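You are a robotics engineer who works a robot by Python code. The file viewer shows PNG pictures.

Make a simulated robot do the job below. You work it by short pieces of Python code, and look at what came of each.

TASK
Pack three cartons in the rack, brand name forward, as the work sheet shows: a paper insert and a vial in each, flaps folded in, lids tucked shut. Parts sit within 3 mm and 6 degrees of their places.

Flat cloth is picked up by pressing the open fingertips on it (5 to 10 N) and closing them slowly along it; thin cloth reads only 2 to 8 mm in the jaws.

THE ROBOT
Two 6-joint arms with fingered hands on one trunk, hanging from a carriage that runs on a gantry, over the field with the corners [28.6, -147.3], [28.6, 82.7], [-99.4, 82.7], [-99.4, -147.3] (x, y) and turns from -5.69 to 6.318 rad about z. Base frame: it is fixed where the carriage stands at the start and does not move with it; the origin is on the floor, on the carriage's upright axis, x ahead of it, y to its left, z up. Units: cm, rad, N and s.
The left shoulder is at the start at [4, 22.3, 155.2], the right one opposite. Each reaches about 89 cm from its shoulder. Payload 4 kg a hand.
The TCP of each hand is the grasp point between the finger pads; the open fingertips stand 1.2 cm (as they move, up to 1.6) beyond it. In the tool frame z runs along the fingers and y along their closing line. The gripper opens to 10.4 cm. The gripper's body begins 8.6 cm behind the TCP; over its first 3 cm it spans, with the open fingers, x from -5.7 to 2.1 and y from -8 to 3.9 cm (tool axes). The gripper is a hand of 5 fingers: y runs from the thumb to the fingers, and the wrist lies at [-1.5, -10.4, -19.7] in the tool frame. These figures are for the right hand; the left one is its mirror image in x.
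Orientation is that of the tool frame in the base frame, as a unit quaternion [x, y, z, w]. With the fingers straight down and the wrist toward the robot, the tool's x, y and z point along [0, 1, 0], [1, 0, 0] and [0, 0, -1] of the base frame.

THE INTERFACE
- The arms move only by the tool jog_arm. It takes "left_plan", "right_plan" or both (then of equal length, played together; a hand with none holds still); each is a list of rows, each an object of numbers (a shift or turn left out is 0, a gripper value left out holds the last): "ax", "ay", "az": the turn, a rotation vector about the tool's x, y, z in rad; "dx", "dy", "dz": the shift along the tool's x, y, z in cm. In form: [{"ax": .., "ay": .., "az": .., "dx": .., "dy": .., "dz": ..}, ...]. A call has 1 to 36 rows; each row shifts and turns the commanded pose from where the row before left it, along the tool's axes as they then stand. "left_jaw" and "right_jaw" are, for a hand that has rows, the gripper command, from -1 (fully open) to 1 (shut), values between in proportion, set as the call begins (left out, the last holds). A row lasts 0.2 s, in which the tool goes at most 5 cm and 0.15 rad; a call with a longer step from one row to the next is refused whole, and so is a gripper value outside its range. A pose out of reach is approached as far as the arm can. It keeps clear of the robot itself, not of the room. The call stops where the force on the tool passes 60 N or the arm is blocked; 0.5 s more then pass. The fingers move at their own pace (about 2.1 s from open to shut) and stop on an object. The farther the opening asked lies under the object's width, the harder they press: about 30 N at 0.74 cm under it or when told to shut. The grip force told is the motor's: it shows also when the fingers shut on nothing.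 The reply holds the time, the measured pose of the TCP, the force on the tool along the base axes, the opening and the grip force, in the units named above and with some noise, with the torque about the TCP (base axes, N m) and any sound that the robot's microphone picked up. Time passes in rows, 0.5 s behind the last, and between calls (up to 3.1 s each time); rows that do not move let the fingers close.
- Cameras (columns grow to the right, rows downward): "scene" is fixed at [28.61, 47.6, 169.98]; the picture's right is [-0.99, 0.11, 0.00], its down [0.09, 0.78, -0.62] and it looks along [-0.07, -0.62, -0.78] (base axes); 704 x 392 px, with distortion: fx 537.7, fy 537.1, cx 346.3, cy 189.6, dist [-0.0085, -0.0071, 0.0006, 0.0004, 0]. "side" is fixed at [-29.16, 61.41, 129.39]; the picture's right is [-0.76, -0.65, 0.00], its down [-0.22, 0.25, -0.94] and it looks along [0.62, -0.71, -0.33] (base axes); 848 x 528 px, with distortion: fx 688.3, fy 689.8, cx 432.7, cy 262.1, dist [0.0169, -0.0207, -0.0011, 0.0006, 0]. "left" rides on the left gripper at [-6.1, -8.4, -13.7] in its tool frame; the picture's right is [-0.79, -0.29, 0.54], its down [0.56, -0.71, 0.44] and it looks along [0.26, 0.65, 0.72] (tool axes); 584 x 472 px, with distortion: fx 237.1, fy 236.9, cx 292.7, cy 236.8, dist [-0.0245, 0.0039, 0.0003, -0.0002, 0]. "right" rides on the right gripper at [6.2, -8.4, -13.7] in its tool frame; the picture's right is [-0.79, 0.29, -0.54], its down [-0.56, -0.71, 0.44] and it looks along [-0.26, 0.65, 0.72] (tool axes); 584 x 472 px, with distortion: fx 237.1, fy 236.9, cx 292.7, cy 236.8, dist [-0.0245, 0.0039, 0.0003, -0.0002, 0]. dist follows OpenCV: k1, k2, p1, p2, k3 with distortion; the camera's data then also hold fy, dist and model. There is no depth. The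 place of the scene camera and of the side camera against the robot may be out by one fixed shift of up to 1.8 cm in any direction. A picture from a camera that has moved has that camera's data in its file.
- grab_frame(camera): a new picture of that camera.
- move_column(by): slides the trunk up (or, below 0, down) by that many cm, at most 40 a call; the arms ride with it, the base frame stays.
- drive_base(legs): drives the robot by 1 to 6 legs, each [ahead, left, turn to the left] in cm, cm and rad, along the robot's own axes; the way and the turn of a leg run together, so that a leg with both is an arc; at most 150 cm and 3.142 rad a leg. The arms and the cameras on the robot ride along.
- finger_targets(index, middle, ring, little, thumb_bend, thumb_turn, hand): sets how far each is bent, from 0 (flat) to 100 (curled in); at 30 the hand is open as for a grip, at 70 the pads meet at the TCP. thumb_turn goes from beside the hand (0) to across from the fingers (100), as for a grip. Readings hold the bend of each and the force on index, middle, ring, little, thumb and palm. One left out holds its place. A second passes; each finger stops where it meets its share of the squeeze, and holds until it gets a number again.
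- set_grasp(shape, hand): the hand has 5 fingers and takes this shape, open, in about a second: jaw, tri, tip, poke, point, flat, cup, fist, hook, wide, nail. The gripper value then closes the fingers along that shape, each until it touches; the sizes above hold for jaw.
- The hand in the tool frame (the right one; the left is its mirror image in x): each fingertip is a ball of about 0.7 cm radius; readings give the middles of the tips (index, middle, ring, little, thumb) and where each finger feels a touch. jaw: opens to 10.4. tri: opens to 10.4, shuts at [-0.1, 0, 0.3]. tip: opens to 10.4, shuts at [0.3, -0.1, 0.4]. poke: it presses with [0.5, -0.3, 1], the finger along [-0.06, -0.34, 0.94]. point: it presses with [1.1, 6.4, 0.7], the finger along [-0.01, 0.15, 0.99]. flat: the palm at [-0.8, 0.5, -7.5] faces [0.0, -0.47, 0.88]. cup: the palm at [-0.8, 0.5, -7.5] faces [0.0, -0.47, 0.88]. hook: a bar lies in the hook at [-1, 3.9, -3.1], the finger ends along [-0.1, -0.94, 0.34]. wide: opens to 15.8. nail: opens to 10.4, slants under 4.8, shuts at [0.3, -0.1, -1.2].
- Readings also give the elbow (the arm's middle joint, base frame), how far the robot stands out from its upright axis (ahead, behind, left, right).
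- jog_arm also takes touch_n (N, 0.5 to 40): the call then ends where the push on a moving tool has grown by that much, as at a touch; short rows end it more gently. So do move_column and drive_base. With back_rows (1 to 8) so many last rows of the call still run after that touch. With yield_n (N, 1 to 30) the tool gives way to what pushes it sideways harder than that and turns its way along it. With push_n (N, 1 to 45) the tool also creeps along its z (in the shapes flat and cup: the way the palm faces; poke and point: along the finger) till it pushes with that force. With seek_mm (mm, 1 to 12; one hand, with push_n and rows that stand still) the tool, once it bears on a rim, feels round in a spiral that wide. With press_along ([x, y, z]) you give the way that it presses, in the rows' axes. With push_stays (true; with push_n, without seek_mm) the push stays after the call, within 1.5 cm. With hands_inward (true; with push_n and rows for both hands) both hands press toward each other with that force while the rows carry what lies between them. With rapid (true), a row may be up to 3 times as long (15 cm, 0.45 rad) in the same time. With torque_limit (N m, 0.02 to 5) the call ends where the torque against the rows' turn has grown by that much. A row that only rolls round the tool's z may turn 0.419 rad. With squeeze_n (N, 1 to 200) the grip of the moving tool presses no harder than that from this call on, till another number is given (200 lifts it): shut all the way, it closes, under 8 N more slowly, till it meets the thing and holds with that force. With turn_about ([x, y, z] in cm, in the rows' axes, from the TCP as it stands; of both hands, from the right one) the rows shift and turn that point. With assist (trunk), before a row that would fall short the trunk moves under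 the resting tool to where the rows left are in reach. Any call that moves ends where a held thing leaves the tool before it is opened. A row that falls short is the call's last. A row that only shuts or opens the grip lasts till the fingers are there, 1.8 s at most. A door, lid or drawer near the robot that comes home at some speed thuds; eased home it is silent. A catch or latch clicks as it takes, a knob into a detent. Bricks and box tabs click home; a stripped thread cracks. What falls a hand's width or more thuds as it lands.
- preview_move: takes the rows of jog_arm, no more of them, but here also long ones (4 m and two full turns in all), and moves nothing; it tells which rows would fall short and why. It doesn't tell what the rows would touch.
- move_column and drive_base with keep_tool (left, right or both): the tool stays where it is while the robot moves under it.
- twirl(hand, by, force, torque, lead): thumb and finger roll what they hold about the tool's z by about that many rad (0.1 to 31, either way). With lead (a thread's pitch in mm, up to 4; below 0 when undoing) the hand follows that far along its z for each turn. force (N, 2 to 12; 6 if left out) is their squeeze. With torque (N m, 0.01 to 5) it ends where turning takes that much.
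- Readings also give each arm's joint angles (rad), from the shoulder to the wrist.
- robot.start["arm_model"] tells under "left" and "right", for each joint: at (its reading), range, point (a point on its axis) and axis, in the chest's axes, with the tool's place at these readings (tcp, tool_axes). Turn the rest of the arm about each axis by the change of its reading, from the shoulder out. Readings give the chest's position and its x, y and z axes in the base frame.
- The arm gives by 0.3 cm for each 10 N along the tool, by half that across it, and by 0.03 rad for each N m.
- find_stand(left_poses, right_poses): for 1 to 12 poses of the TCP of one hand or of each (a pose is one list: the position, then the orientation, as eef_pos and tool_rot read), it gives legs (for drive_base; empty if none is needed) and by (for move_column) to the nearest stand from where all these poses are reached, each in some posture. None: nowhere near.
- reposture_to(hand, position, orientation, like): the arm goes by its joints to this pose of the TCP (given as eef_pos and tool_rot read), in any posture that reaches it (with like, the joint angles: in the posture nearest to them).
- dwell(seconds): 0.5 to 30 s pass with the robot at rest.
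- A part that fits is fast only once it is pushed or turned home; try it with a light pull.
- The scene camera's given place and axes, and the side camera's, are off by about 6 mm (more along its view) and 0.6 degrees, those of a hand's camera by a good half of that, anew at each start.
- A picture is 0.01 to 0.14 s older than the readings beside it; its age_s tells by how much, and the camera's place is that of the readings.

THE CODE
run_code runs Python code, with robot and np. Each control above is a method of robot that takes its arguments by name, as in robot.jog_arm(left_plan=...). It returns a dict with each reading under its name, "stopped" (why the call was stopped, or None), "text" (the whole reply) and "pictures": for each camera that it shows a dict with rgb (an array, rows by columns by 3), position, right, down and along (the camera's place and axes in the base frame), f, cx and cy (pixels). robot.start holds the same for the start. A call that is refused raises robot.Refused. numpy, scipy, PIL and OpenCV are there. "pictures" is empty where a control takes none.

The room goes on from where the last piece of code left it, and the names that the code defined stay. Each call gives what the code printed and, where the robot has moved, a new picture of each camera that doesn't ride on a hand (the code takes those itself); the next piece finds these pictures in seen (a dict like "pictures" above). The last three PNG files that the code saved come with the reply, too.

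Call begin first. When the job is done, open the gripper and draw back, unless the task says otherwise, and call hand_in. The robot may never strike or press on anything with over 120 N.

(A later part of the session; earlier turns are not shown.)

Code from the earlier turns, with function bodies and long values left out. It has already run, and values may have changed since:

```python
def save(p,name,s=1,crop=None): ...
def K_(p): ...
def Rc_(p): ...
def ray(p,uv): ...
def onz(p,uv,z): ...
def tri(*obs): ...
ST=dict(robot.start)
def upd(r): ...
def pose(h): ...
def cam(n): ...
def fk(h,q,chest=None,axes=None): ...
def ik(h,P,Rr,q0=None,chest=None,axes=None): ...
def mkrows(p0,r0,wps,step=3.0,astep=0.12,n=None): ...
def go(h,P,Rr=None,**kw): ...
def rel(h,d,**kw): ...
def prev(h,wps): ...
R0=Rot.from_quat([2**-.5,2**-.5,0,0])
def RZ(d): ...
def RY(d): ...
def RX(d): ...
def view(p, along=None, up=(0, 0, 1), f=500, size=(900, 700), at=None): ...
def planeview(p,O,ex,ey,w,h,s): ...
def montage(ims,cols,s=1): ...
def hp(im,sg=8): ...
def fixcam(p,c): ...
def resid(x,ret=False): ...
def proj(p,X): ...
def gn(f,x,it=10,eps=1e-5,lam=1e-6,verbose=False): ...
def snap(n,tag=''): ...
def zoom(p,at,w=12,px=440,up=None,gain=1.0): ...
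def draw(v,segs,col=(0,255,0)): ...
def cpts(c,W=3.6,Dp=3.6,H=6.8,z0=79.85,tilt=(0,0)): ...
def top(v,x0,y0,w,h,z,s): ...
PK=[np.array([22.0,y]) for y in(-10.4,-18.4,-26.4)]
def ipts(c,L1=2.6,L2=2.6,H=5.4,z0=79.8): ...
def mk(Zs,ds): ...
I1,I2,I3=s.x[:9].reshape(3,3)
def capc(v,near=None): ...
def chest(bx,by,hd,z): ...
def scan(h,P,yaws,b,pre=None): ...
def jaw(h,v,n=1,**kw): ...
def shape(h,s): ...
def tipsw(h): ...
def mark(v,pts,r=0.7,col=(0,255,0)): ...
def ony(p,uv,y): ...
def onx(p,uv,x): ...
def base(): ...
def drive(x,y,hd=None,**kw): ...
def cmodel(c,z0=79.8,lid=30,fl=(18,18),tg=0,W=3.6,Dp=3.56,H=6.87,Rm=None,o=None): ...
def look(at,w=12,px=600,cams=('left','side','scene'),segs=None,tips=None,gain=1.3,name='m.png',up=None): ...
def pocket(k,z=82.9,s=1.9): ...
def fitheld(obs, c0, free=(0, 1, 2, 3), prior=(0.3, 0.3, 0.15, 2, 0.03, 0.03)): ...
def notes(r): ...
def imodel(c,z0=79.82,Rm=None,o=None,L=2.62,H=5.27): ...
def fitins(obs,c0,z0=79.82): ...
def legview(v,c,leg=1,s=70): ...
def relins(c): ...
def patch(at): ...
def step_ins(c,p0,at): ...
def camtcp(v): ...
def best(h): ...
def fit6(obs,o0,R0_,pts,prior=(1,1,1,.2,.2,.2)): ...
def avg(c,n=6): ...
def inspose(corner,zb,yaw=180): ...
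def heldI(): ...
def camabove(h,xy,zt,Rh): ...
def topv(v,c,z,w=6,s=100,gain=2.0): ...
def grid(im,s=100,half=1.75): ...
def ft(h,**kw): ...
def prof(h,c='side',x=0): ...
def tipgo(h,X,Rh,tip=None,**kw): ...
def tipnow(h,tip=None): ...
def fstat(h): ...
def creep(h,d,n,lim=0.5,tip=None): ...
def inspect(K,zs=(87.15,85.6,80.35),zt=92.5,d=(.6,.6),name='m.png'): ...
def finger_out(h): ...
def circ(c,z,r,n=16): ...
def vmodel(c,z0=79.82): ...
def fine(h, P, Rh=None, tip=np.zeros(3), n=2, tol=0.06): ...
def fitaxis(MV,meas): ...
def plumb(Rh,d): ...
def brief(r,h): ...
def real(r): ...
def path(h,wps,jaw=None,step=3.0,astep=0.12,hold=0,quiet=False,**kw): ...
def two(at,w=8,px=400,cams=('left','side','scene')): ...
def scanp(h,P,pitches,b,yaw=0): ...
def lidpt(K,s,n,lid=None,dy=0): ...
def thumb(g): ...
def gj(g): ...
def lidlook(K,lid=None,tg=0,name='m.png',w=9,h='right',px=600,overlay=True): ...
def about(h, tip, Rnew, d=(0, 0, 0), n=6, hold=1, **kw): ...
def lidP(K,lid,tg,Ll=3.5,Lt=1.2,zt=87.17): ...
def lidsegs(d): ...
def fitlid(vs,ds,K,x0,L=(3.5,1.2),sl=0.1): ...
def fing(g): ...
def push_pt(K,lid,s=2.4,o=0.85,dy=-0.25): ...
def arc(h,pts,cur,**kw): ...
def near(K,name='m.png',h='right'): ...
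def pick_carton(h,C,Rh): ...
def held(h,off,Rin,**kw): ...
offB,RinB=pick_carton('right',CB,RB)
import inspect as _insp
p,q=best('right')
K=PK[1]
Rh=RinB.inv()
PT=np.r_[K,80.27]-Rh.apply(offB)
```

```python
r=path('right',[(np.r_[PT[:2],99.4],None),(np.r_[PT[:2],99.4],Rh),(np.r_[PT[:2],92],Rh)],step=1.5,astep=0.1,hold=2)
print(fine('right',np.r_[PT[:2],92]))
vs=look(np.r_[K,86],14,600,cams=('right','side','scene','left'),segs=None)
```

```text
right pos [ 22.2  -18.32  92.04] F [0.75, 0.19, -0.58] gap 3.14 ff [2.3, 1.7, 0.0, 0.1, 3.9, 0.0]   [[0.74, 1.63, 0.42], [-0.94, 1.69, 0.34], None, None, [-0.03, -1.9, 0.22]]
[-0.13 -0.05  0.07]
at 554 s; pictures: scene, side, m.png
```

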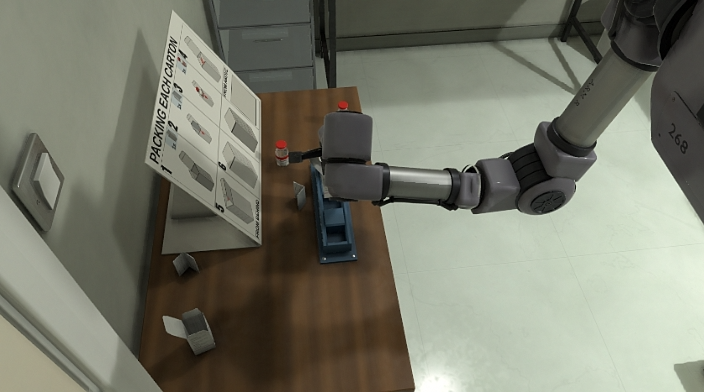

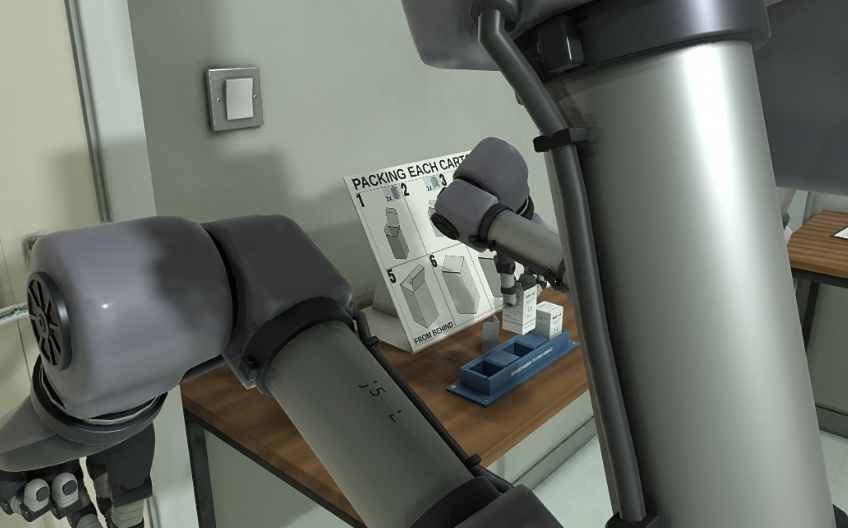

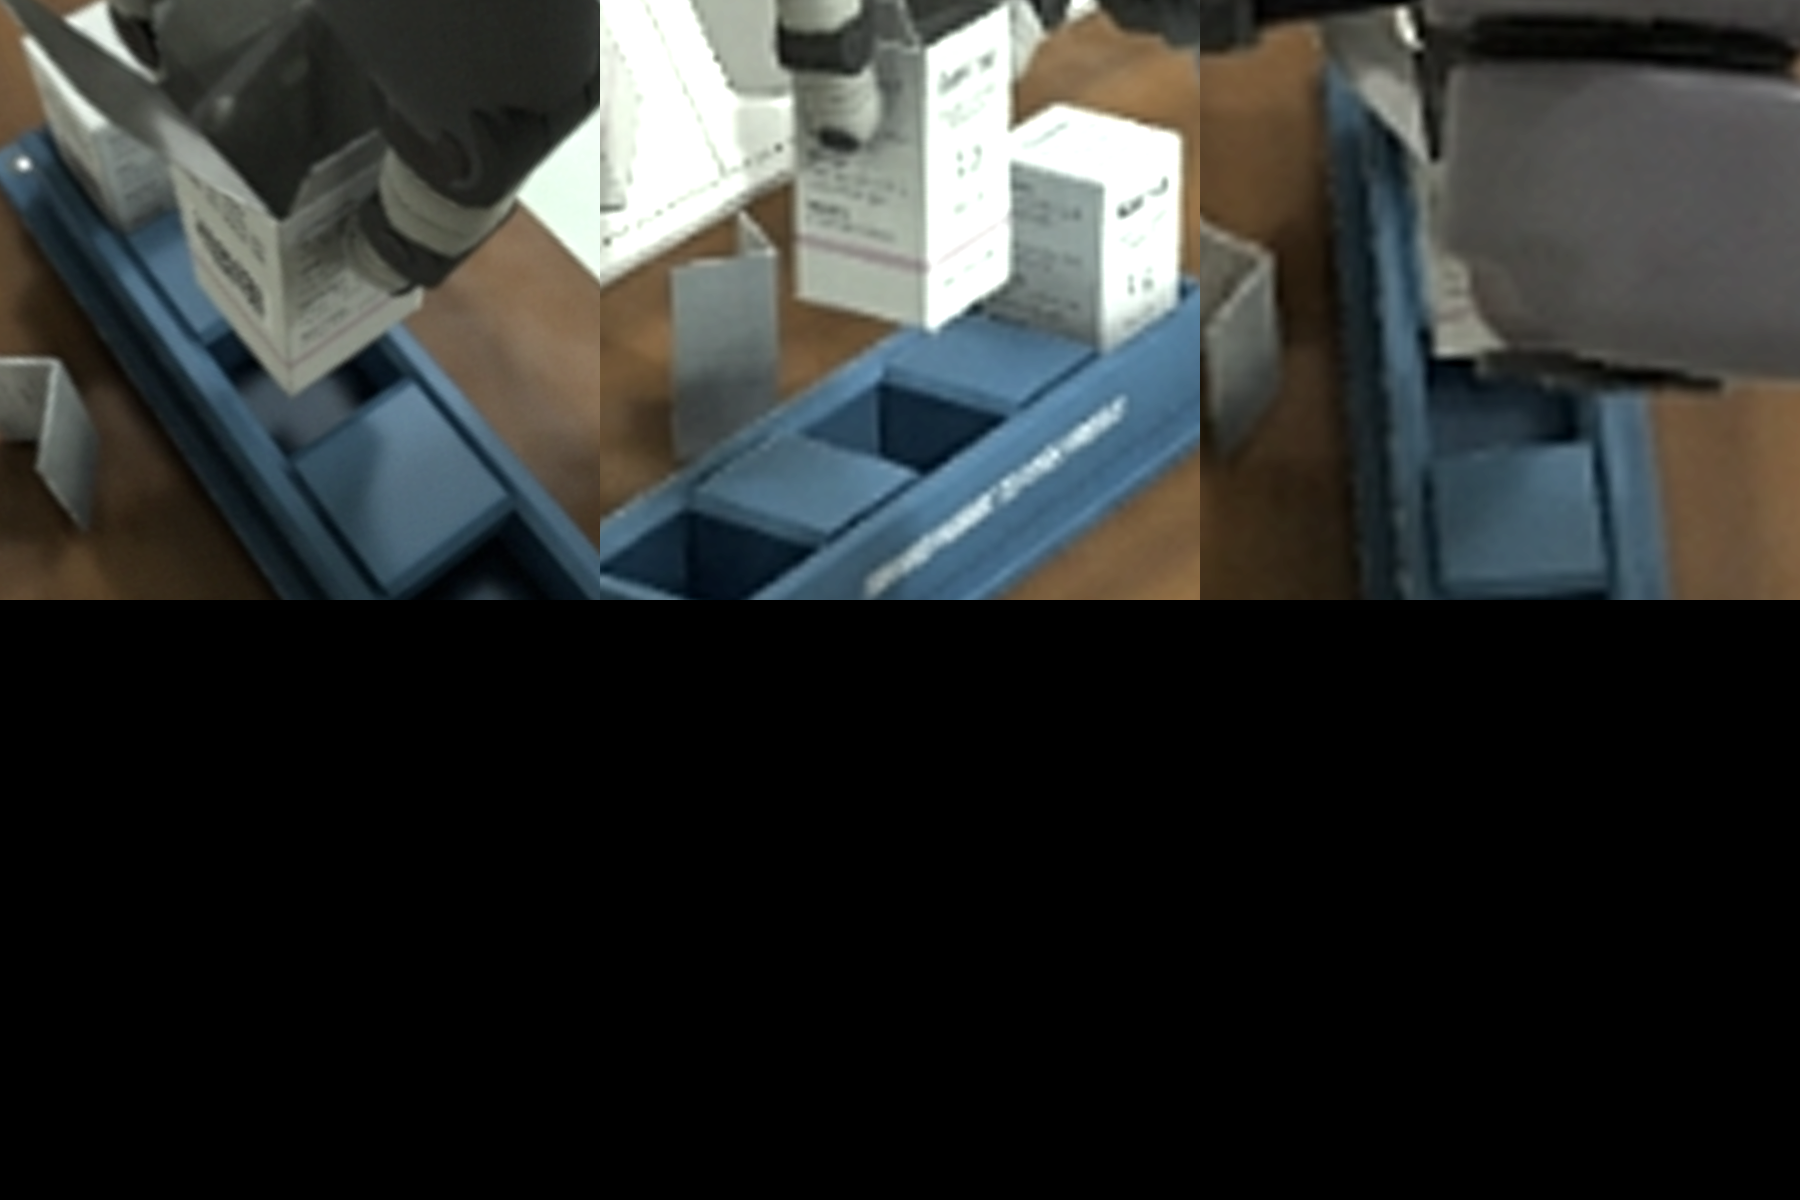

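```python
r=rel('right',[0,0,-2.9],step=0.8,hold=2)
print(fine('right',np.r_[PT[:2],89.1]))
p,q=best('right');print(p,(q*RinB).as_euler('ZYX',degrees=True))
vs=look(np.r_[K,84.5],8,800,cams=('right','side'),segs=held('right',offB,RinB)+pocket(1),gain=1.15)
save(montage(vs,2),'m2.png')
```

```text
right pos [ 21.86 -18.34  89.18] F [0.3, -0.45, -0.17] gap 3.14 ff [2.4, 1.6, 0.0, 0.1, 4.1, 0.0]   [[0.66, 1.7, 0.44], [-0.98, 1.7, 0.3], None, None, [-0.03, -1.92, 0.3]]
[ 0.08 -0.   -0.15]
[ 22.16 -18.41  89.02] [ 0.18 -0.02  0.05]
at 556 s; pictures: scene, side, m.png, m2.png
```

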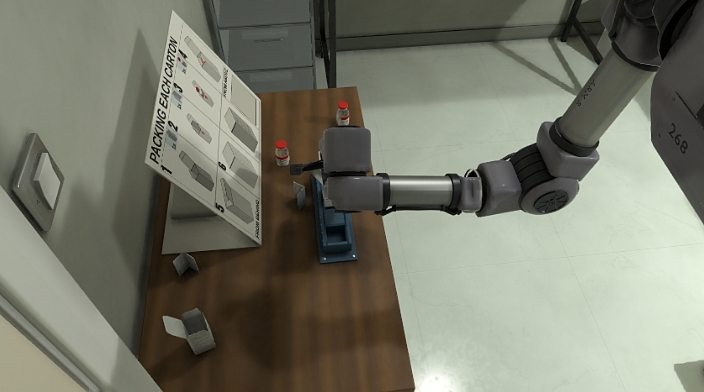

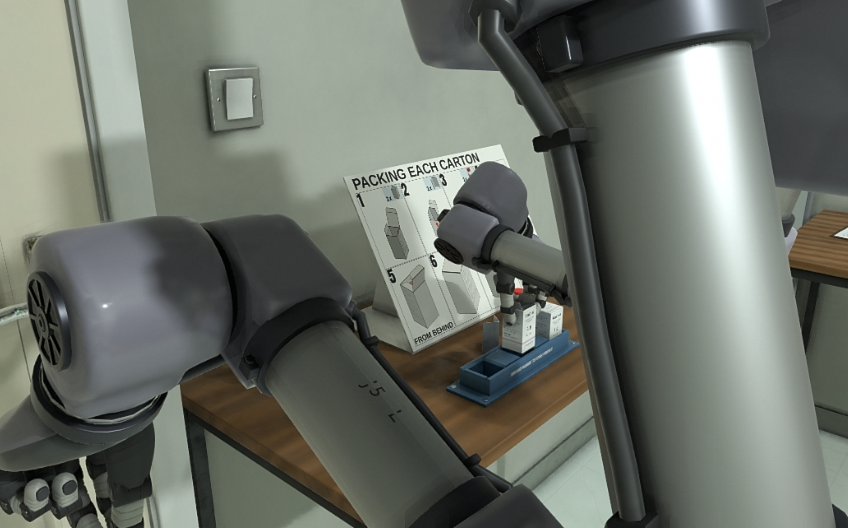

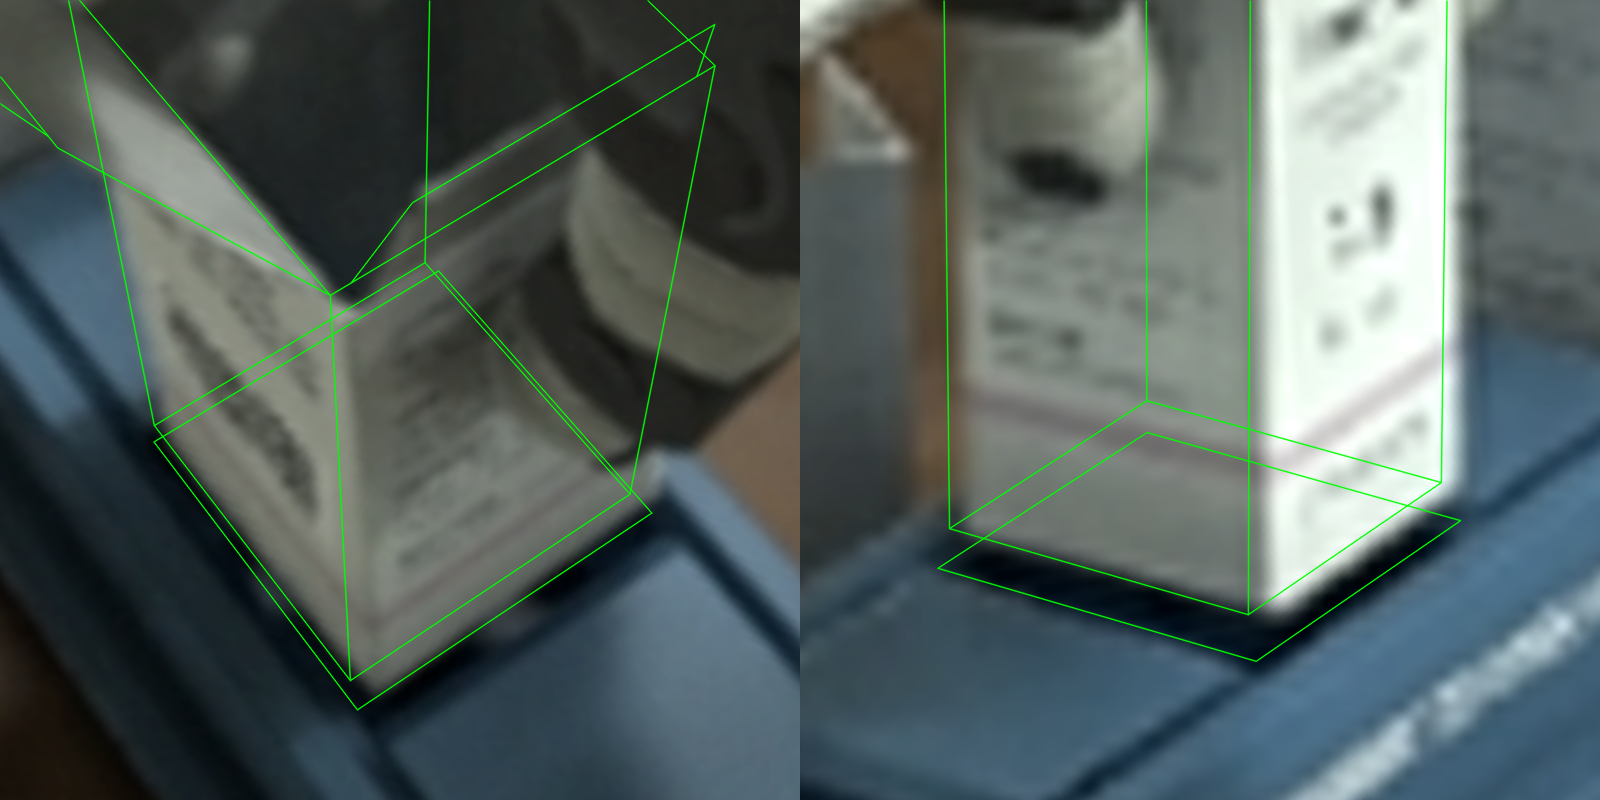

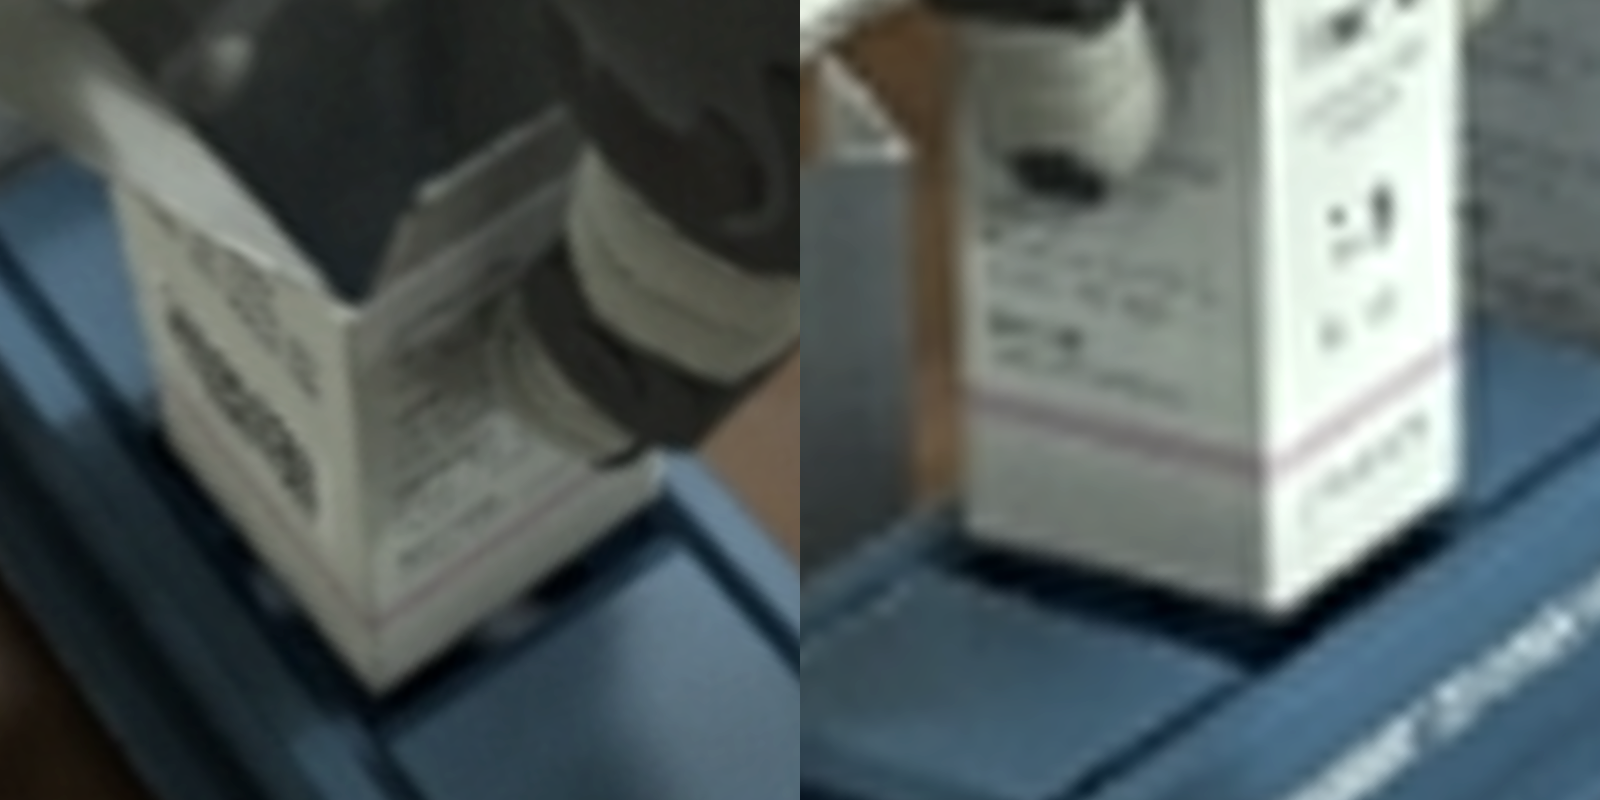

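```python
r=rel('right',[0.14,0.05,0],step=0.5,hold=1,quiet=True)
r=rel('right',[0,0,-1.5],step=0.25,hold=1,touch_n=2.5)
if not r['stopped']:
    r=rel('right',[0,0,-1.7],step=0.25,hold=1,touch_n=2.5)
p,q=best('right');print(p)
vs=look(np.r_[K,85],10,700,cams=('right','side'),segs=cmodel([*K,0],z0=80.27),gain=1.15)
```

```text
right pos [ 22.25 -18.39  87.52] F [0.2, -0.3, -0.1] gap 3.14 ff [2.5, 1.6, 0.1, 0.1, 3.9, 0.0]   [[0.84, 1.79, 0.4], [-0.96, 1.73, 0.28], None, None, [0.01, -1.93, 0.22]]
right pos [ 22.2  -18.42  86.  ] F [0.3, 0.1, 0.7] gap 3.09 ff [1.4, 1.0, 0.1, 0.0, 2.5, 0.1] STOP: stopped in row 8 (right hand): the force on the tool changed by as much as was asked; the  [[0.63, 1.68, 0.37], [-1.05, 1.63, 0.25], None, None, [-0.02, -2.0, 0.27]]
[ 22.28 -18.43  86.06]
at 560 s; pictures: scene, side, m.png
```

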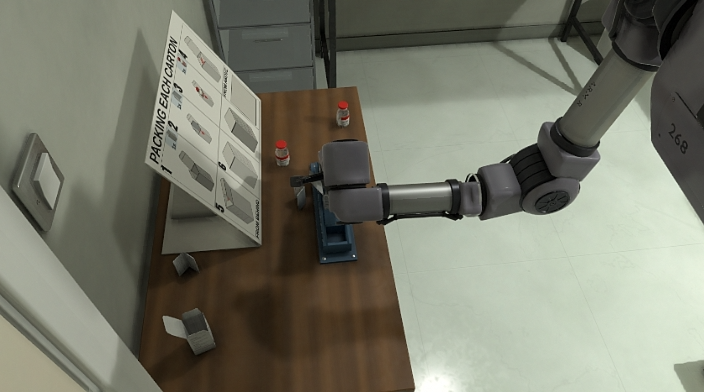

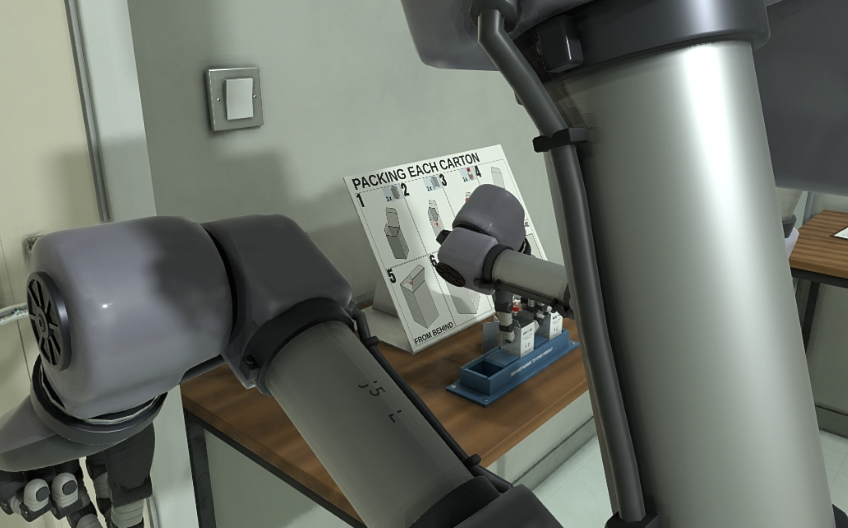

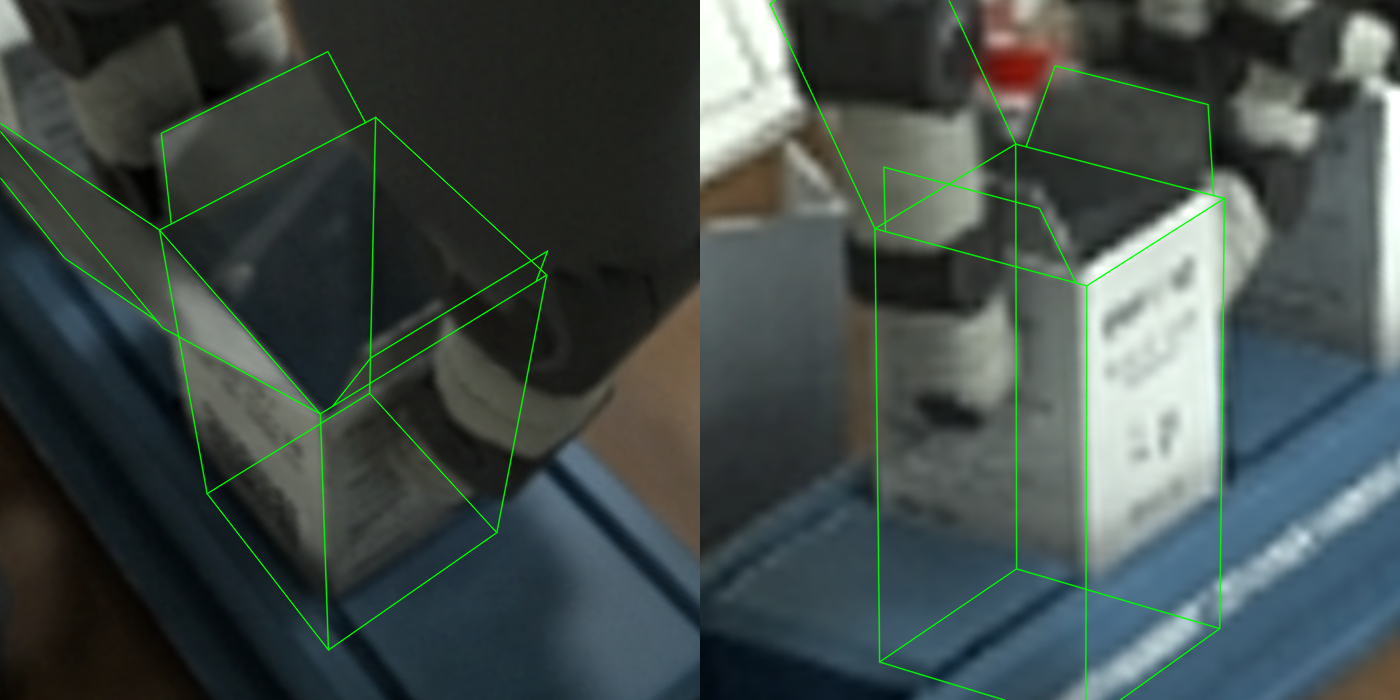

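```python
jaw('right',0.02,4);brief({'stopped':None,'text':''},'right') if False else print(ST['right_finger_gap'],ST['right_finger forces'])
r=rel('right',[0,0,4],step=0.7,hold=1,touch_n=3)
r=rel('right',[0,0,9],step=2,hold=1)
vs=look(np.r_[K,86],11,600,cams=('right','side','scene'),segs=cmodel([*K,0],z0=80.27),gain=1.15)
```

```text
5.06 [0.0, 0.0, 0.0, 0.0, 0.0, 0.0]
right pos [ 22.22 -18.46  90.19] F [-1.1, -0.3, 0.5] gap 5.06 ff [0.1, 0.0, 0.0, 0.0, 0.0, 0.1]   
right pos [ 22.1  -18.41  99.1 ] F [-0.5, 0.2, -0.2] gap 5.06 ff [0.1, 0.0, 0.0, 0.0, 0.0, 0.0]
at 566 s; pictures: scene, side, m.png
```

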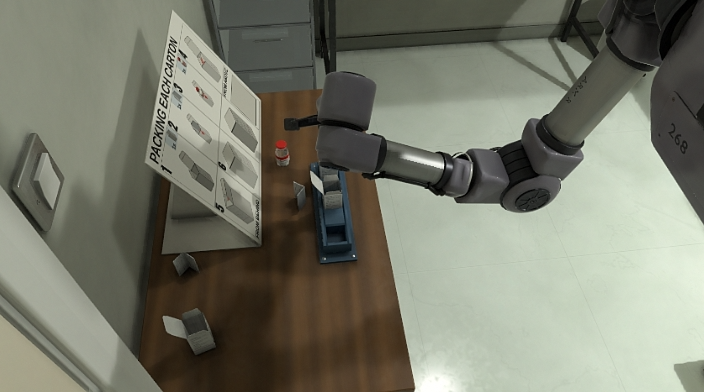

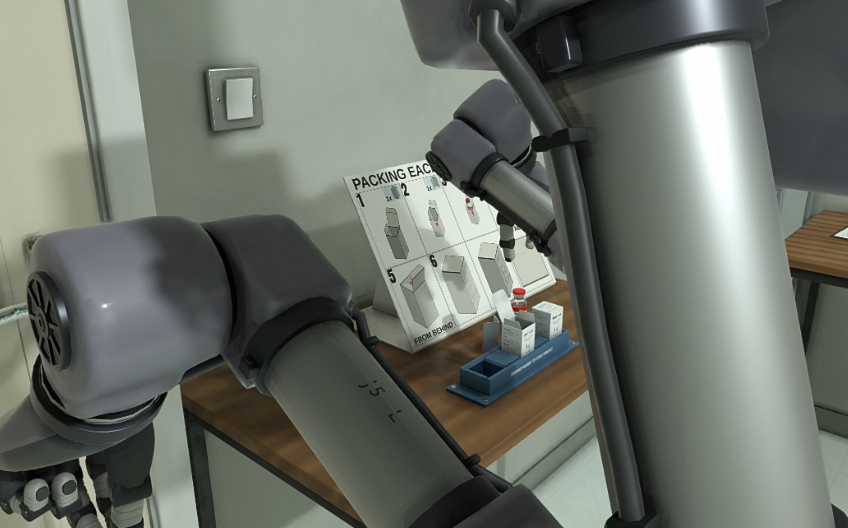

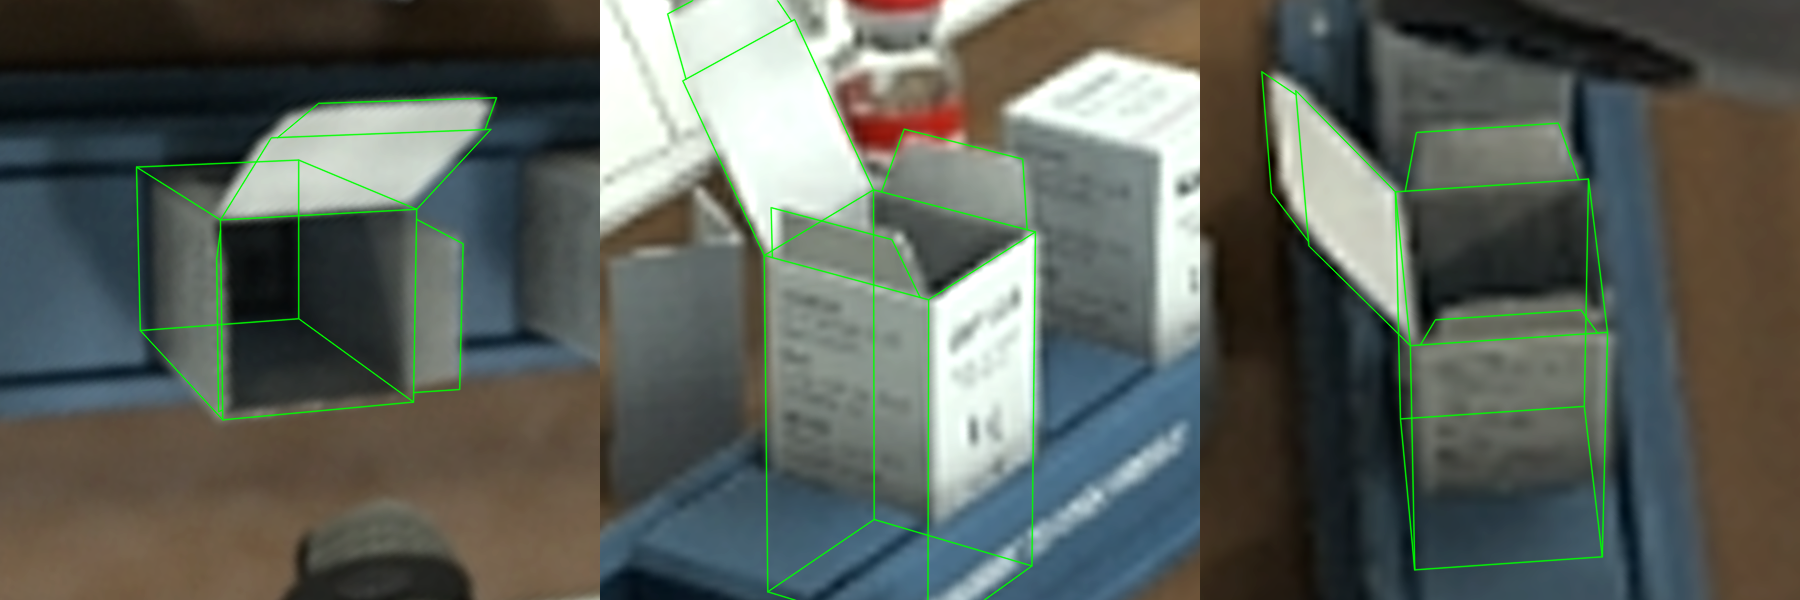

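```python
bx,by,hd=base()
r=path('right',[(np.array([20,-16,102]),None),(np.array([bx+30,by-30,102]),R0)],step=2.5,astep=0.13,hold=1)
print(ST['chest position'],I3)
PI=np.r_[np.array(I3[:2])+1.35*np.array([np.cos(np.radians(I3[2])),np.sin(np.radians(I3[2]))]),84.9];print(PI)
for b in [(-5,-30,0,137.7),(0,-30,0,137.7),(0,-25,0,137.7),(0,-35,0,137.7),(0,-20,0,137.7)]:
    print(b);scan('left',PI,[0,-20,-39],b)
```

```text
right pos [ 12.43 -12.31 102.07] F [0.4, 0.4, 0.4] gap 5.06 ff [0.0, 0.0, 0.0, 0.0, 0.0, 0.1]   
   > right hand out of reach, approached as far as the arm can: row 12 (row 12: joint 3 at its end (1 is at the shoulder); short by 0.4 cm and 0.052 rad)
[-20.41, 19.11, 137.78] [50.48 -8.1  50.8 ]
[51.33 -7.05 84.9 ]
(-5, -30, 0, 137.7)
-39 [ 0.33  0.06  0.    1.37  0.48 -1.21 -0.74] 0.0 [ 12.88  -5.58 106.14]
-20 [ 0.26 -0.01  0.    1.43  0.22 -1.09 -0.39] 0.0 [ 10.82  -8.08 105.25]
0 [ 0.23 -0.1   0.    1.42 -0.11 -1.01  0.02] 0.0 [  9.78 -11.07 105.06]
(0, -30, 0, 137.7)
-39 [ 0.17  0.07  0.    1.59  0.48 -1.25 -0.71] 0.0 [ 12.78  -5.24 104.38]
-20 [ 0.11 -0.01  0.    1.63  0.22 -1.13 -0.38] 0.0 [ 10.84  -8.15 103.85]
0 [ 0.08 -0.11  0.    1.61 -0.11 -1.05 -0.  ] 0.0 [  9.89 -11.6  103.89]
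(0, -25, 0, 137.7)
-39 [ 0.17 -0.06  0.    1.59  0.35 -1.25 -0.71] 0.0 [ 12.79  -4.89 104.37]
-20 [ 0.11 -0.15  0.    1.61  0.08 -1.12 -0.39] 0.0 [ 10.86  -7.9  104.25]
0 [ 0.09 -0.25  0.    1.58 -0.25 -1.02 -0.  ] 0.0 [  9.87 -11.12 104.72]
(0, -35, 0, 137.7)
-39 [ 0.17  0.2   0.    1.56  0.62 -1.23 -0.72] 0.0 [ 12.81  -5.73 105.04]
-20 [ 0.11  0.13  0.    1.62  0.35 -1.12 -0.38] 0.0 [ 10.8   -8.37 104.11]
0 [ 0.08  0.02  0.    1.62  0.02 -1.05  0.  ] 0.0 [  9.86 -11.85 103.67]
(0, -20, 0, 137.7)
-39 [ 0.17 -0.2   0.    1.56  0.22 -1.23 -0.72] 0.0 [ 12.78  -4.41 104.98]
-20 [ 0.12 -0.28  0.    1.57 -0.05 -1.09 -0.39] 0.0 [ 10.85  -7.34 105.25]
0 [ 0.09 -0.37  0.    1.52 -0.38 -0.97  0.02] 0.0 [  9.83 -10.18 106.02]
at 569 s; pictures: scene, side
```

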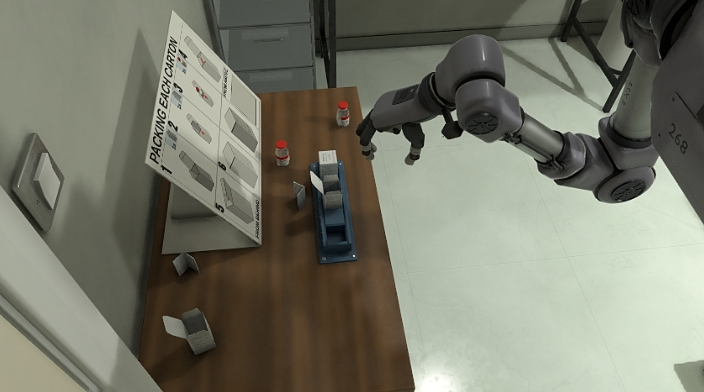

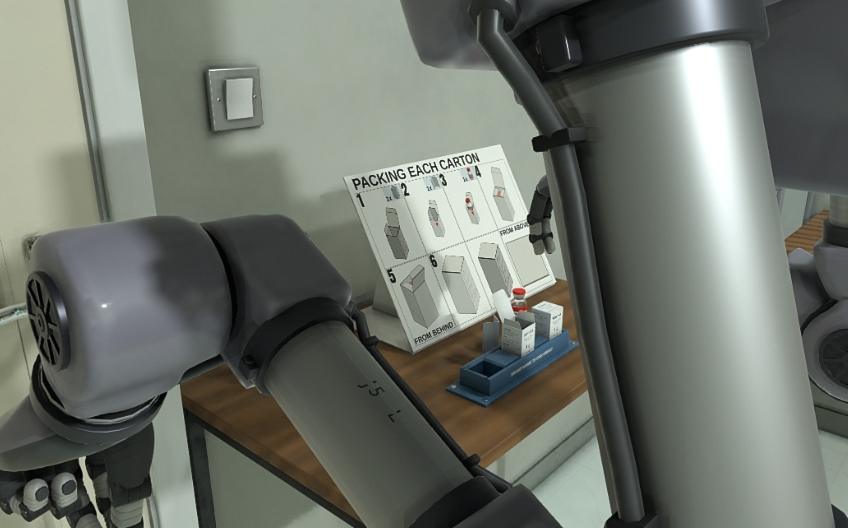

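```python
print(pose('right')[1].as_quat())
r=drive(-5,-30,0)
print(pose('left')[0],pose('right')[0],ST['left_shape'],ST['left_finger_gap'])
RI=RZ(I3[2]-90)*R0
r=path('left',[(np.array([42,-1,96]),RI),(np.array([48,-3,93.5]),RI)],step=2,jaw=0.55,hold=2,squeeze_n=3)
Z1=look(np.r_[I3[:2],82.5]+[0,1,0],12,600,segs=imodel(I3))
```

```text
[ 0.84  0.55 -0.   -0.  ]
base [ -5.4  -29.48  -0.29] None []
[25.71 -1.59 97.7 ] [ 27.44 -61.04 101.98] tri 0.62
left pos [47.98 -3.03 93.62] F [0.14, 0.07, -0.08] gap 2.29 ff [0.0, 0.0, 0.1, 0.0, 0.0, 0.0]
at 576 s; pictures: scene, side, m.png
```

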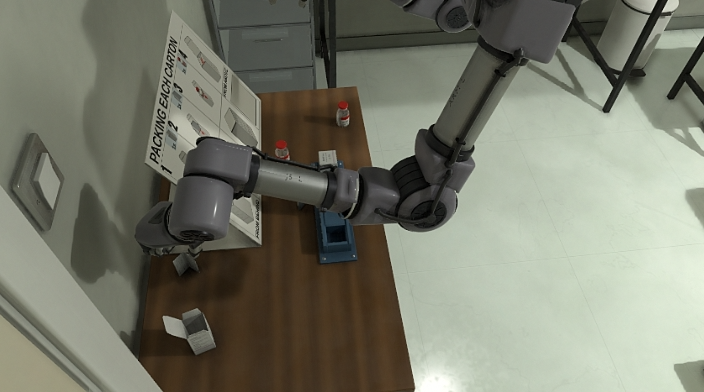

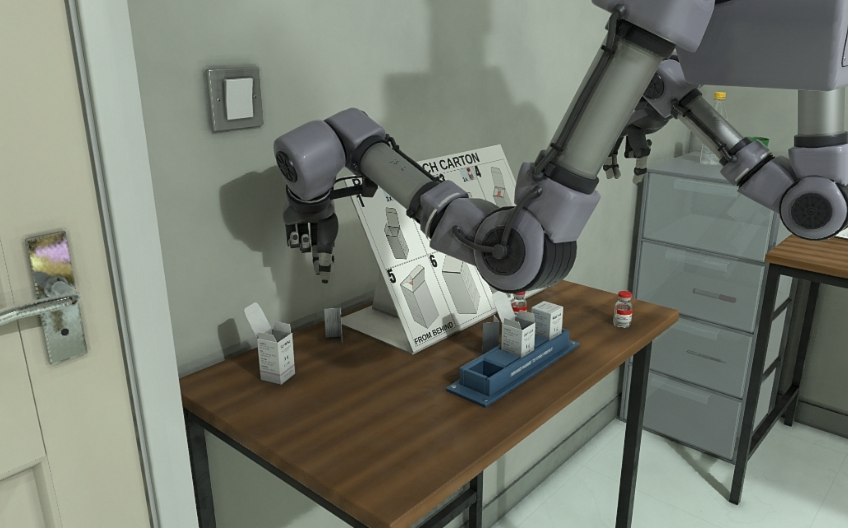

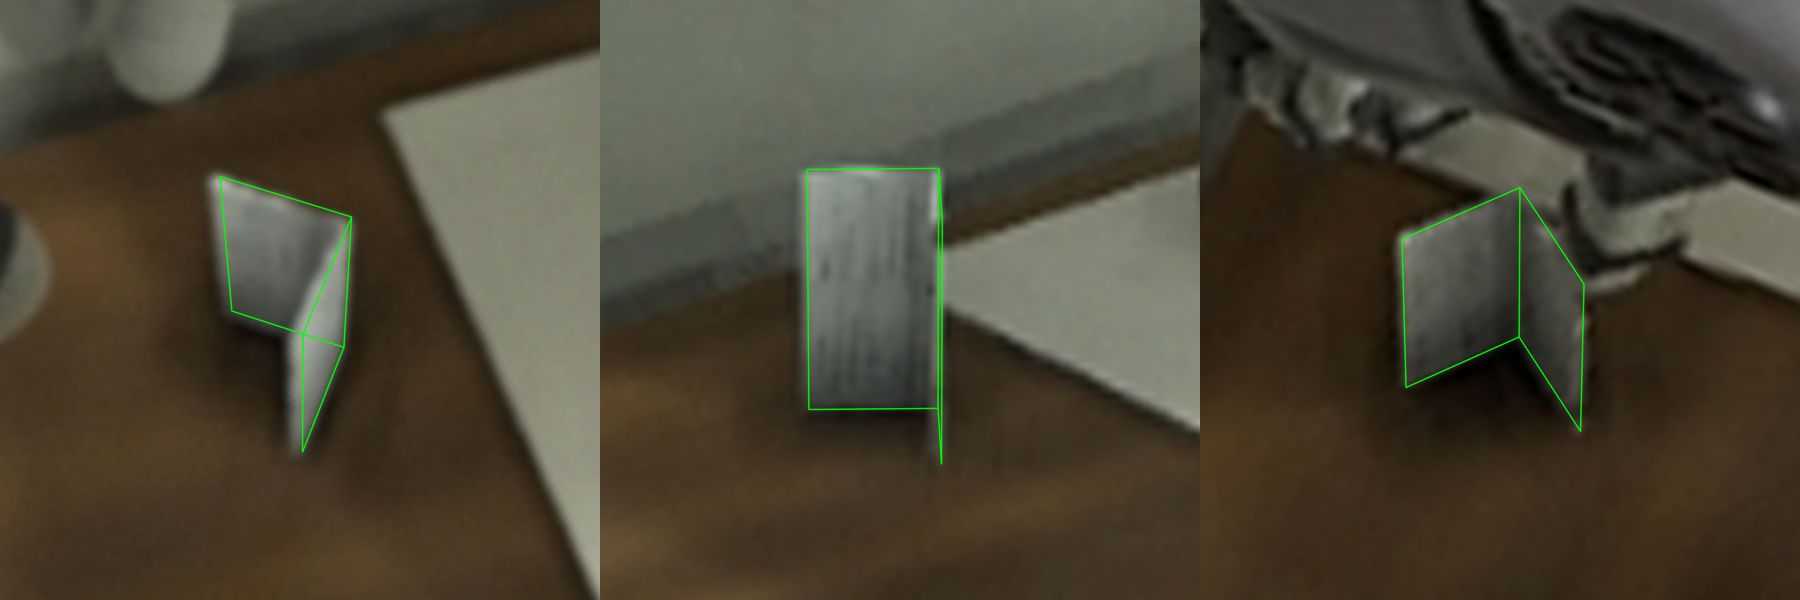

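```python
r=path('left',[(np.array([49,-4,89]),RI)],step=1,hold=2,touch_n=4)
Za=two(np.r_[I3[:2],83]+[0,1,0],8,600)
r=path('left',[(np.r_[PI[:2],87.3],RI)],step=0.7,hold=2,touch_n=4)
print(fine('left',np.r_[PI[:2],87.3]))
Zb=two(np.r_[I3[:2],83]+[0,1,0],8,600)
save(montage([draw(z,imodel(I3)) for z in Za+Zb],3),'m.png')
save(montage(Za+Zb,3),'m2.png')
```

```text
left pos [49.15 -3.98 89.01] F [0.25, 0.01, 0.24] gap 2.29 ff [0.0, 0.0, 0.0, 0.0, 0.1, 0.0]   
left pos [51.22 -7.12 87.34] F [0.19, 0.23, 0.34] gap 2.29 ff [0.0, 0.1, 0.0, 0.1, 0.0, 0.0]   
[ 0.19  0.09 -0.04]
at 581 s; pictures: scene, side, m.png, m2.png
```

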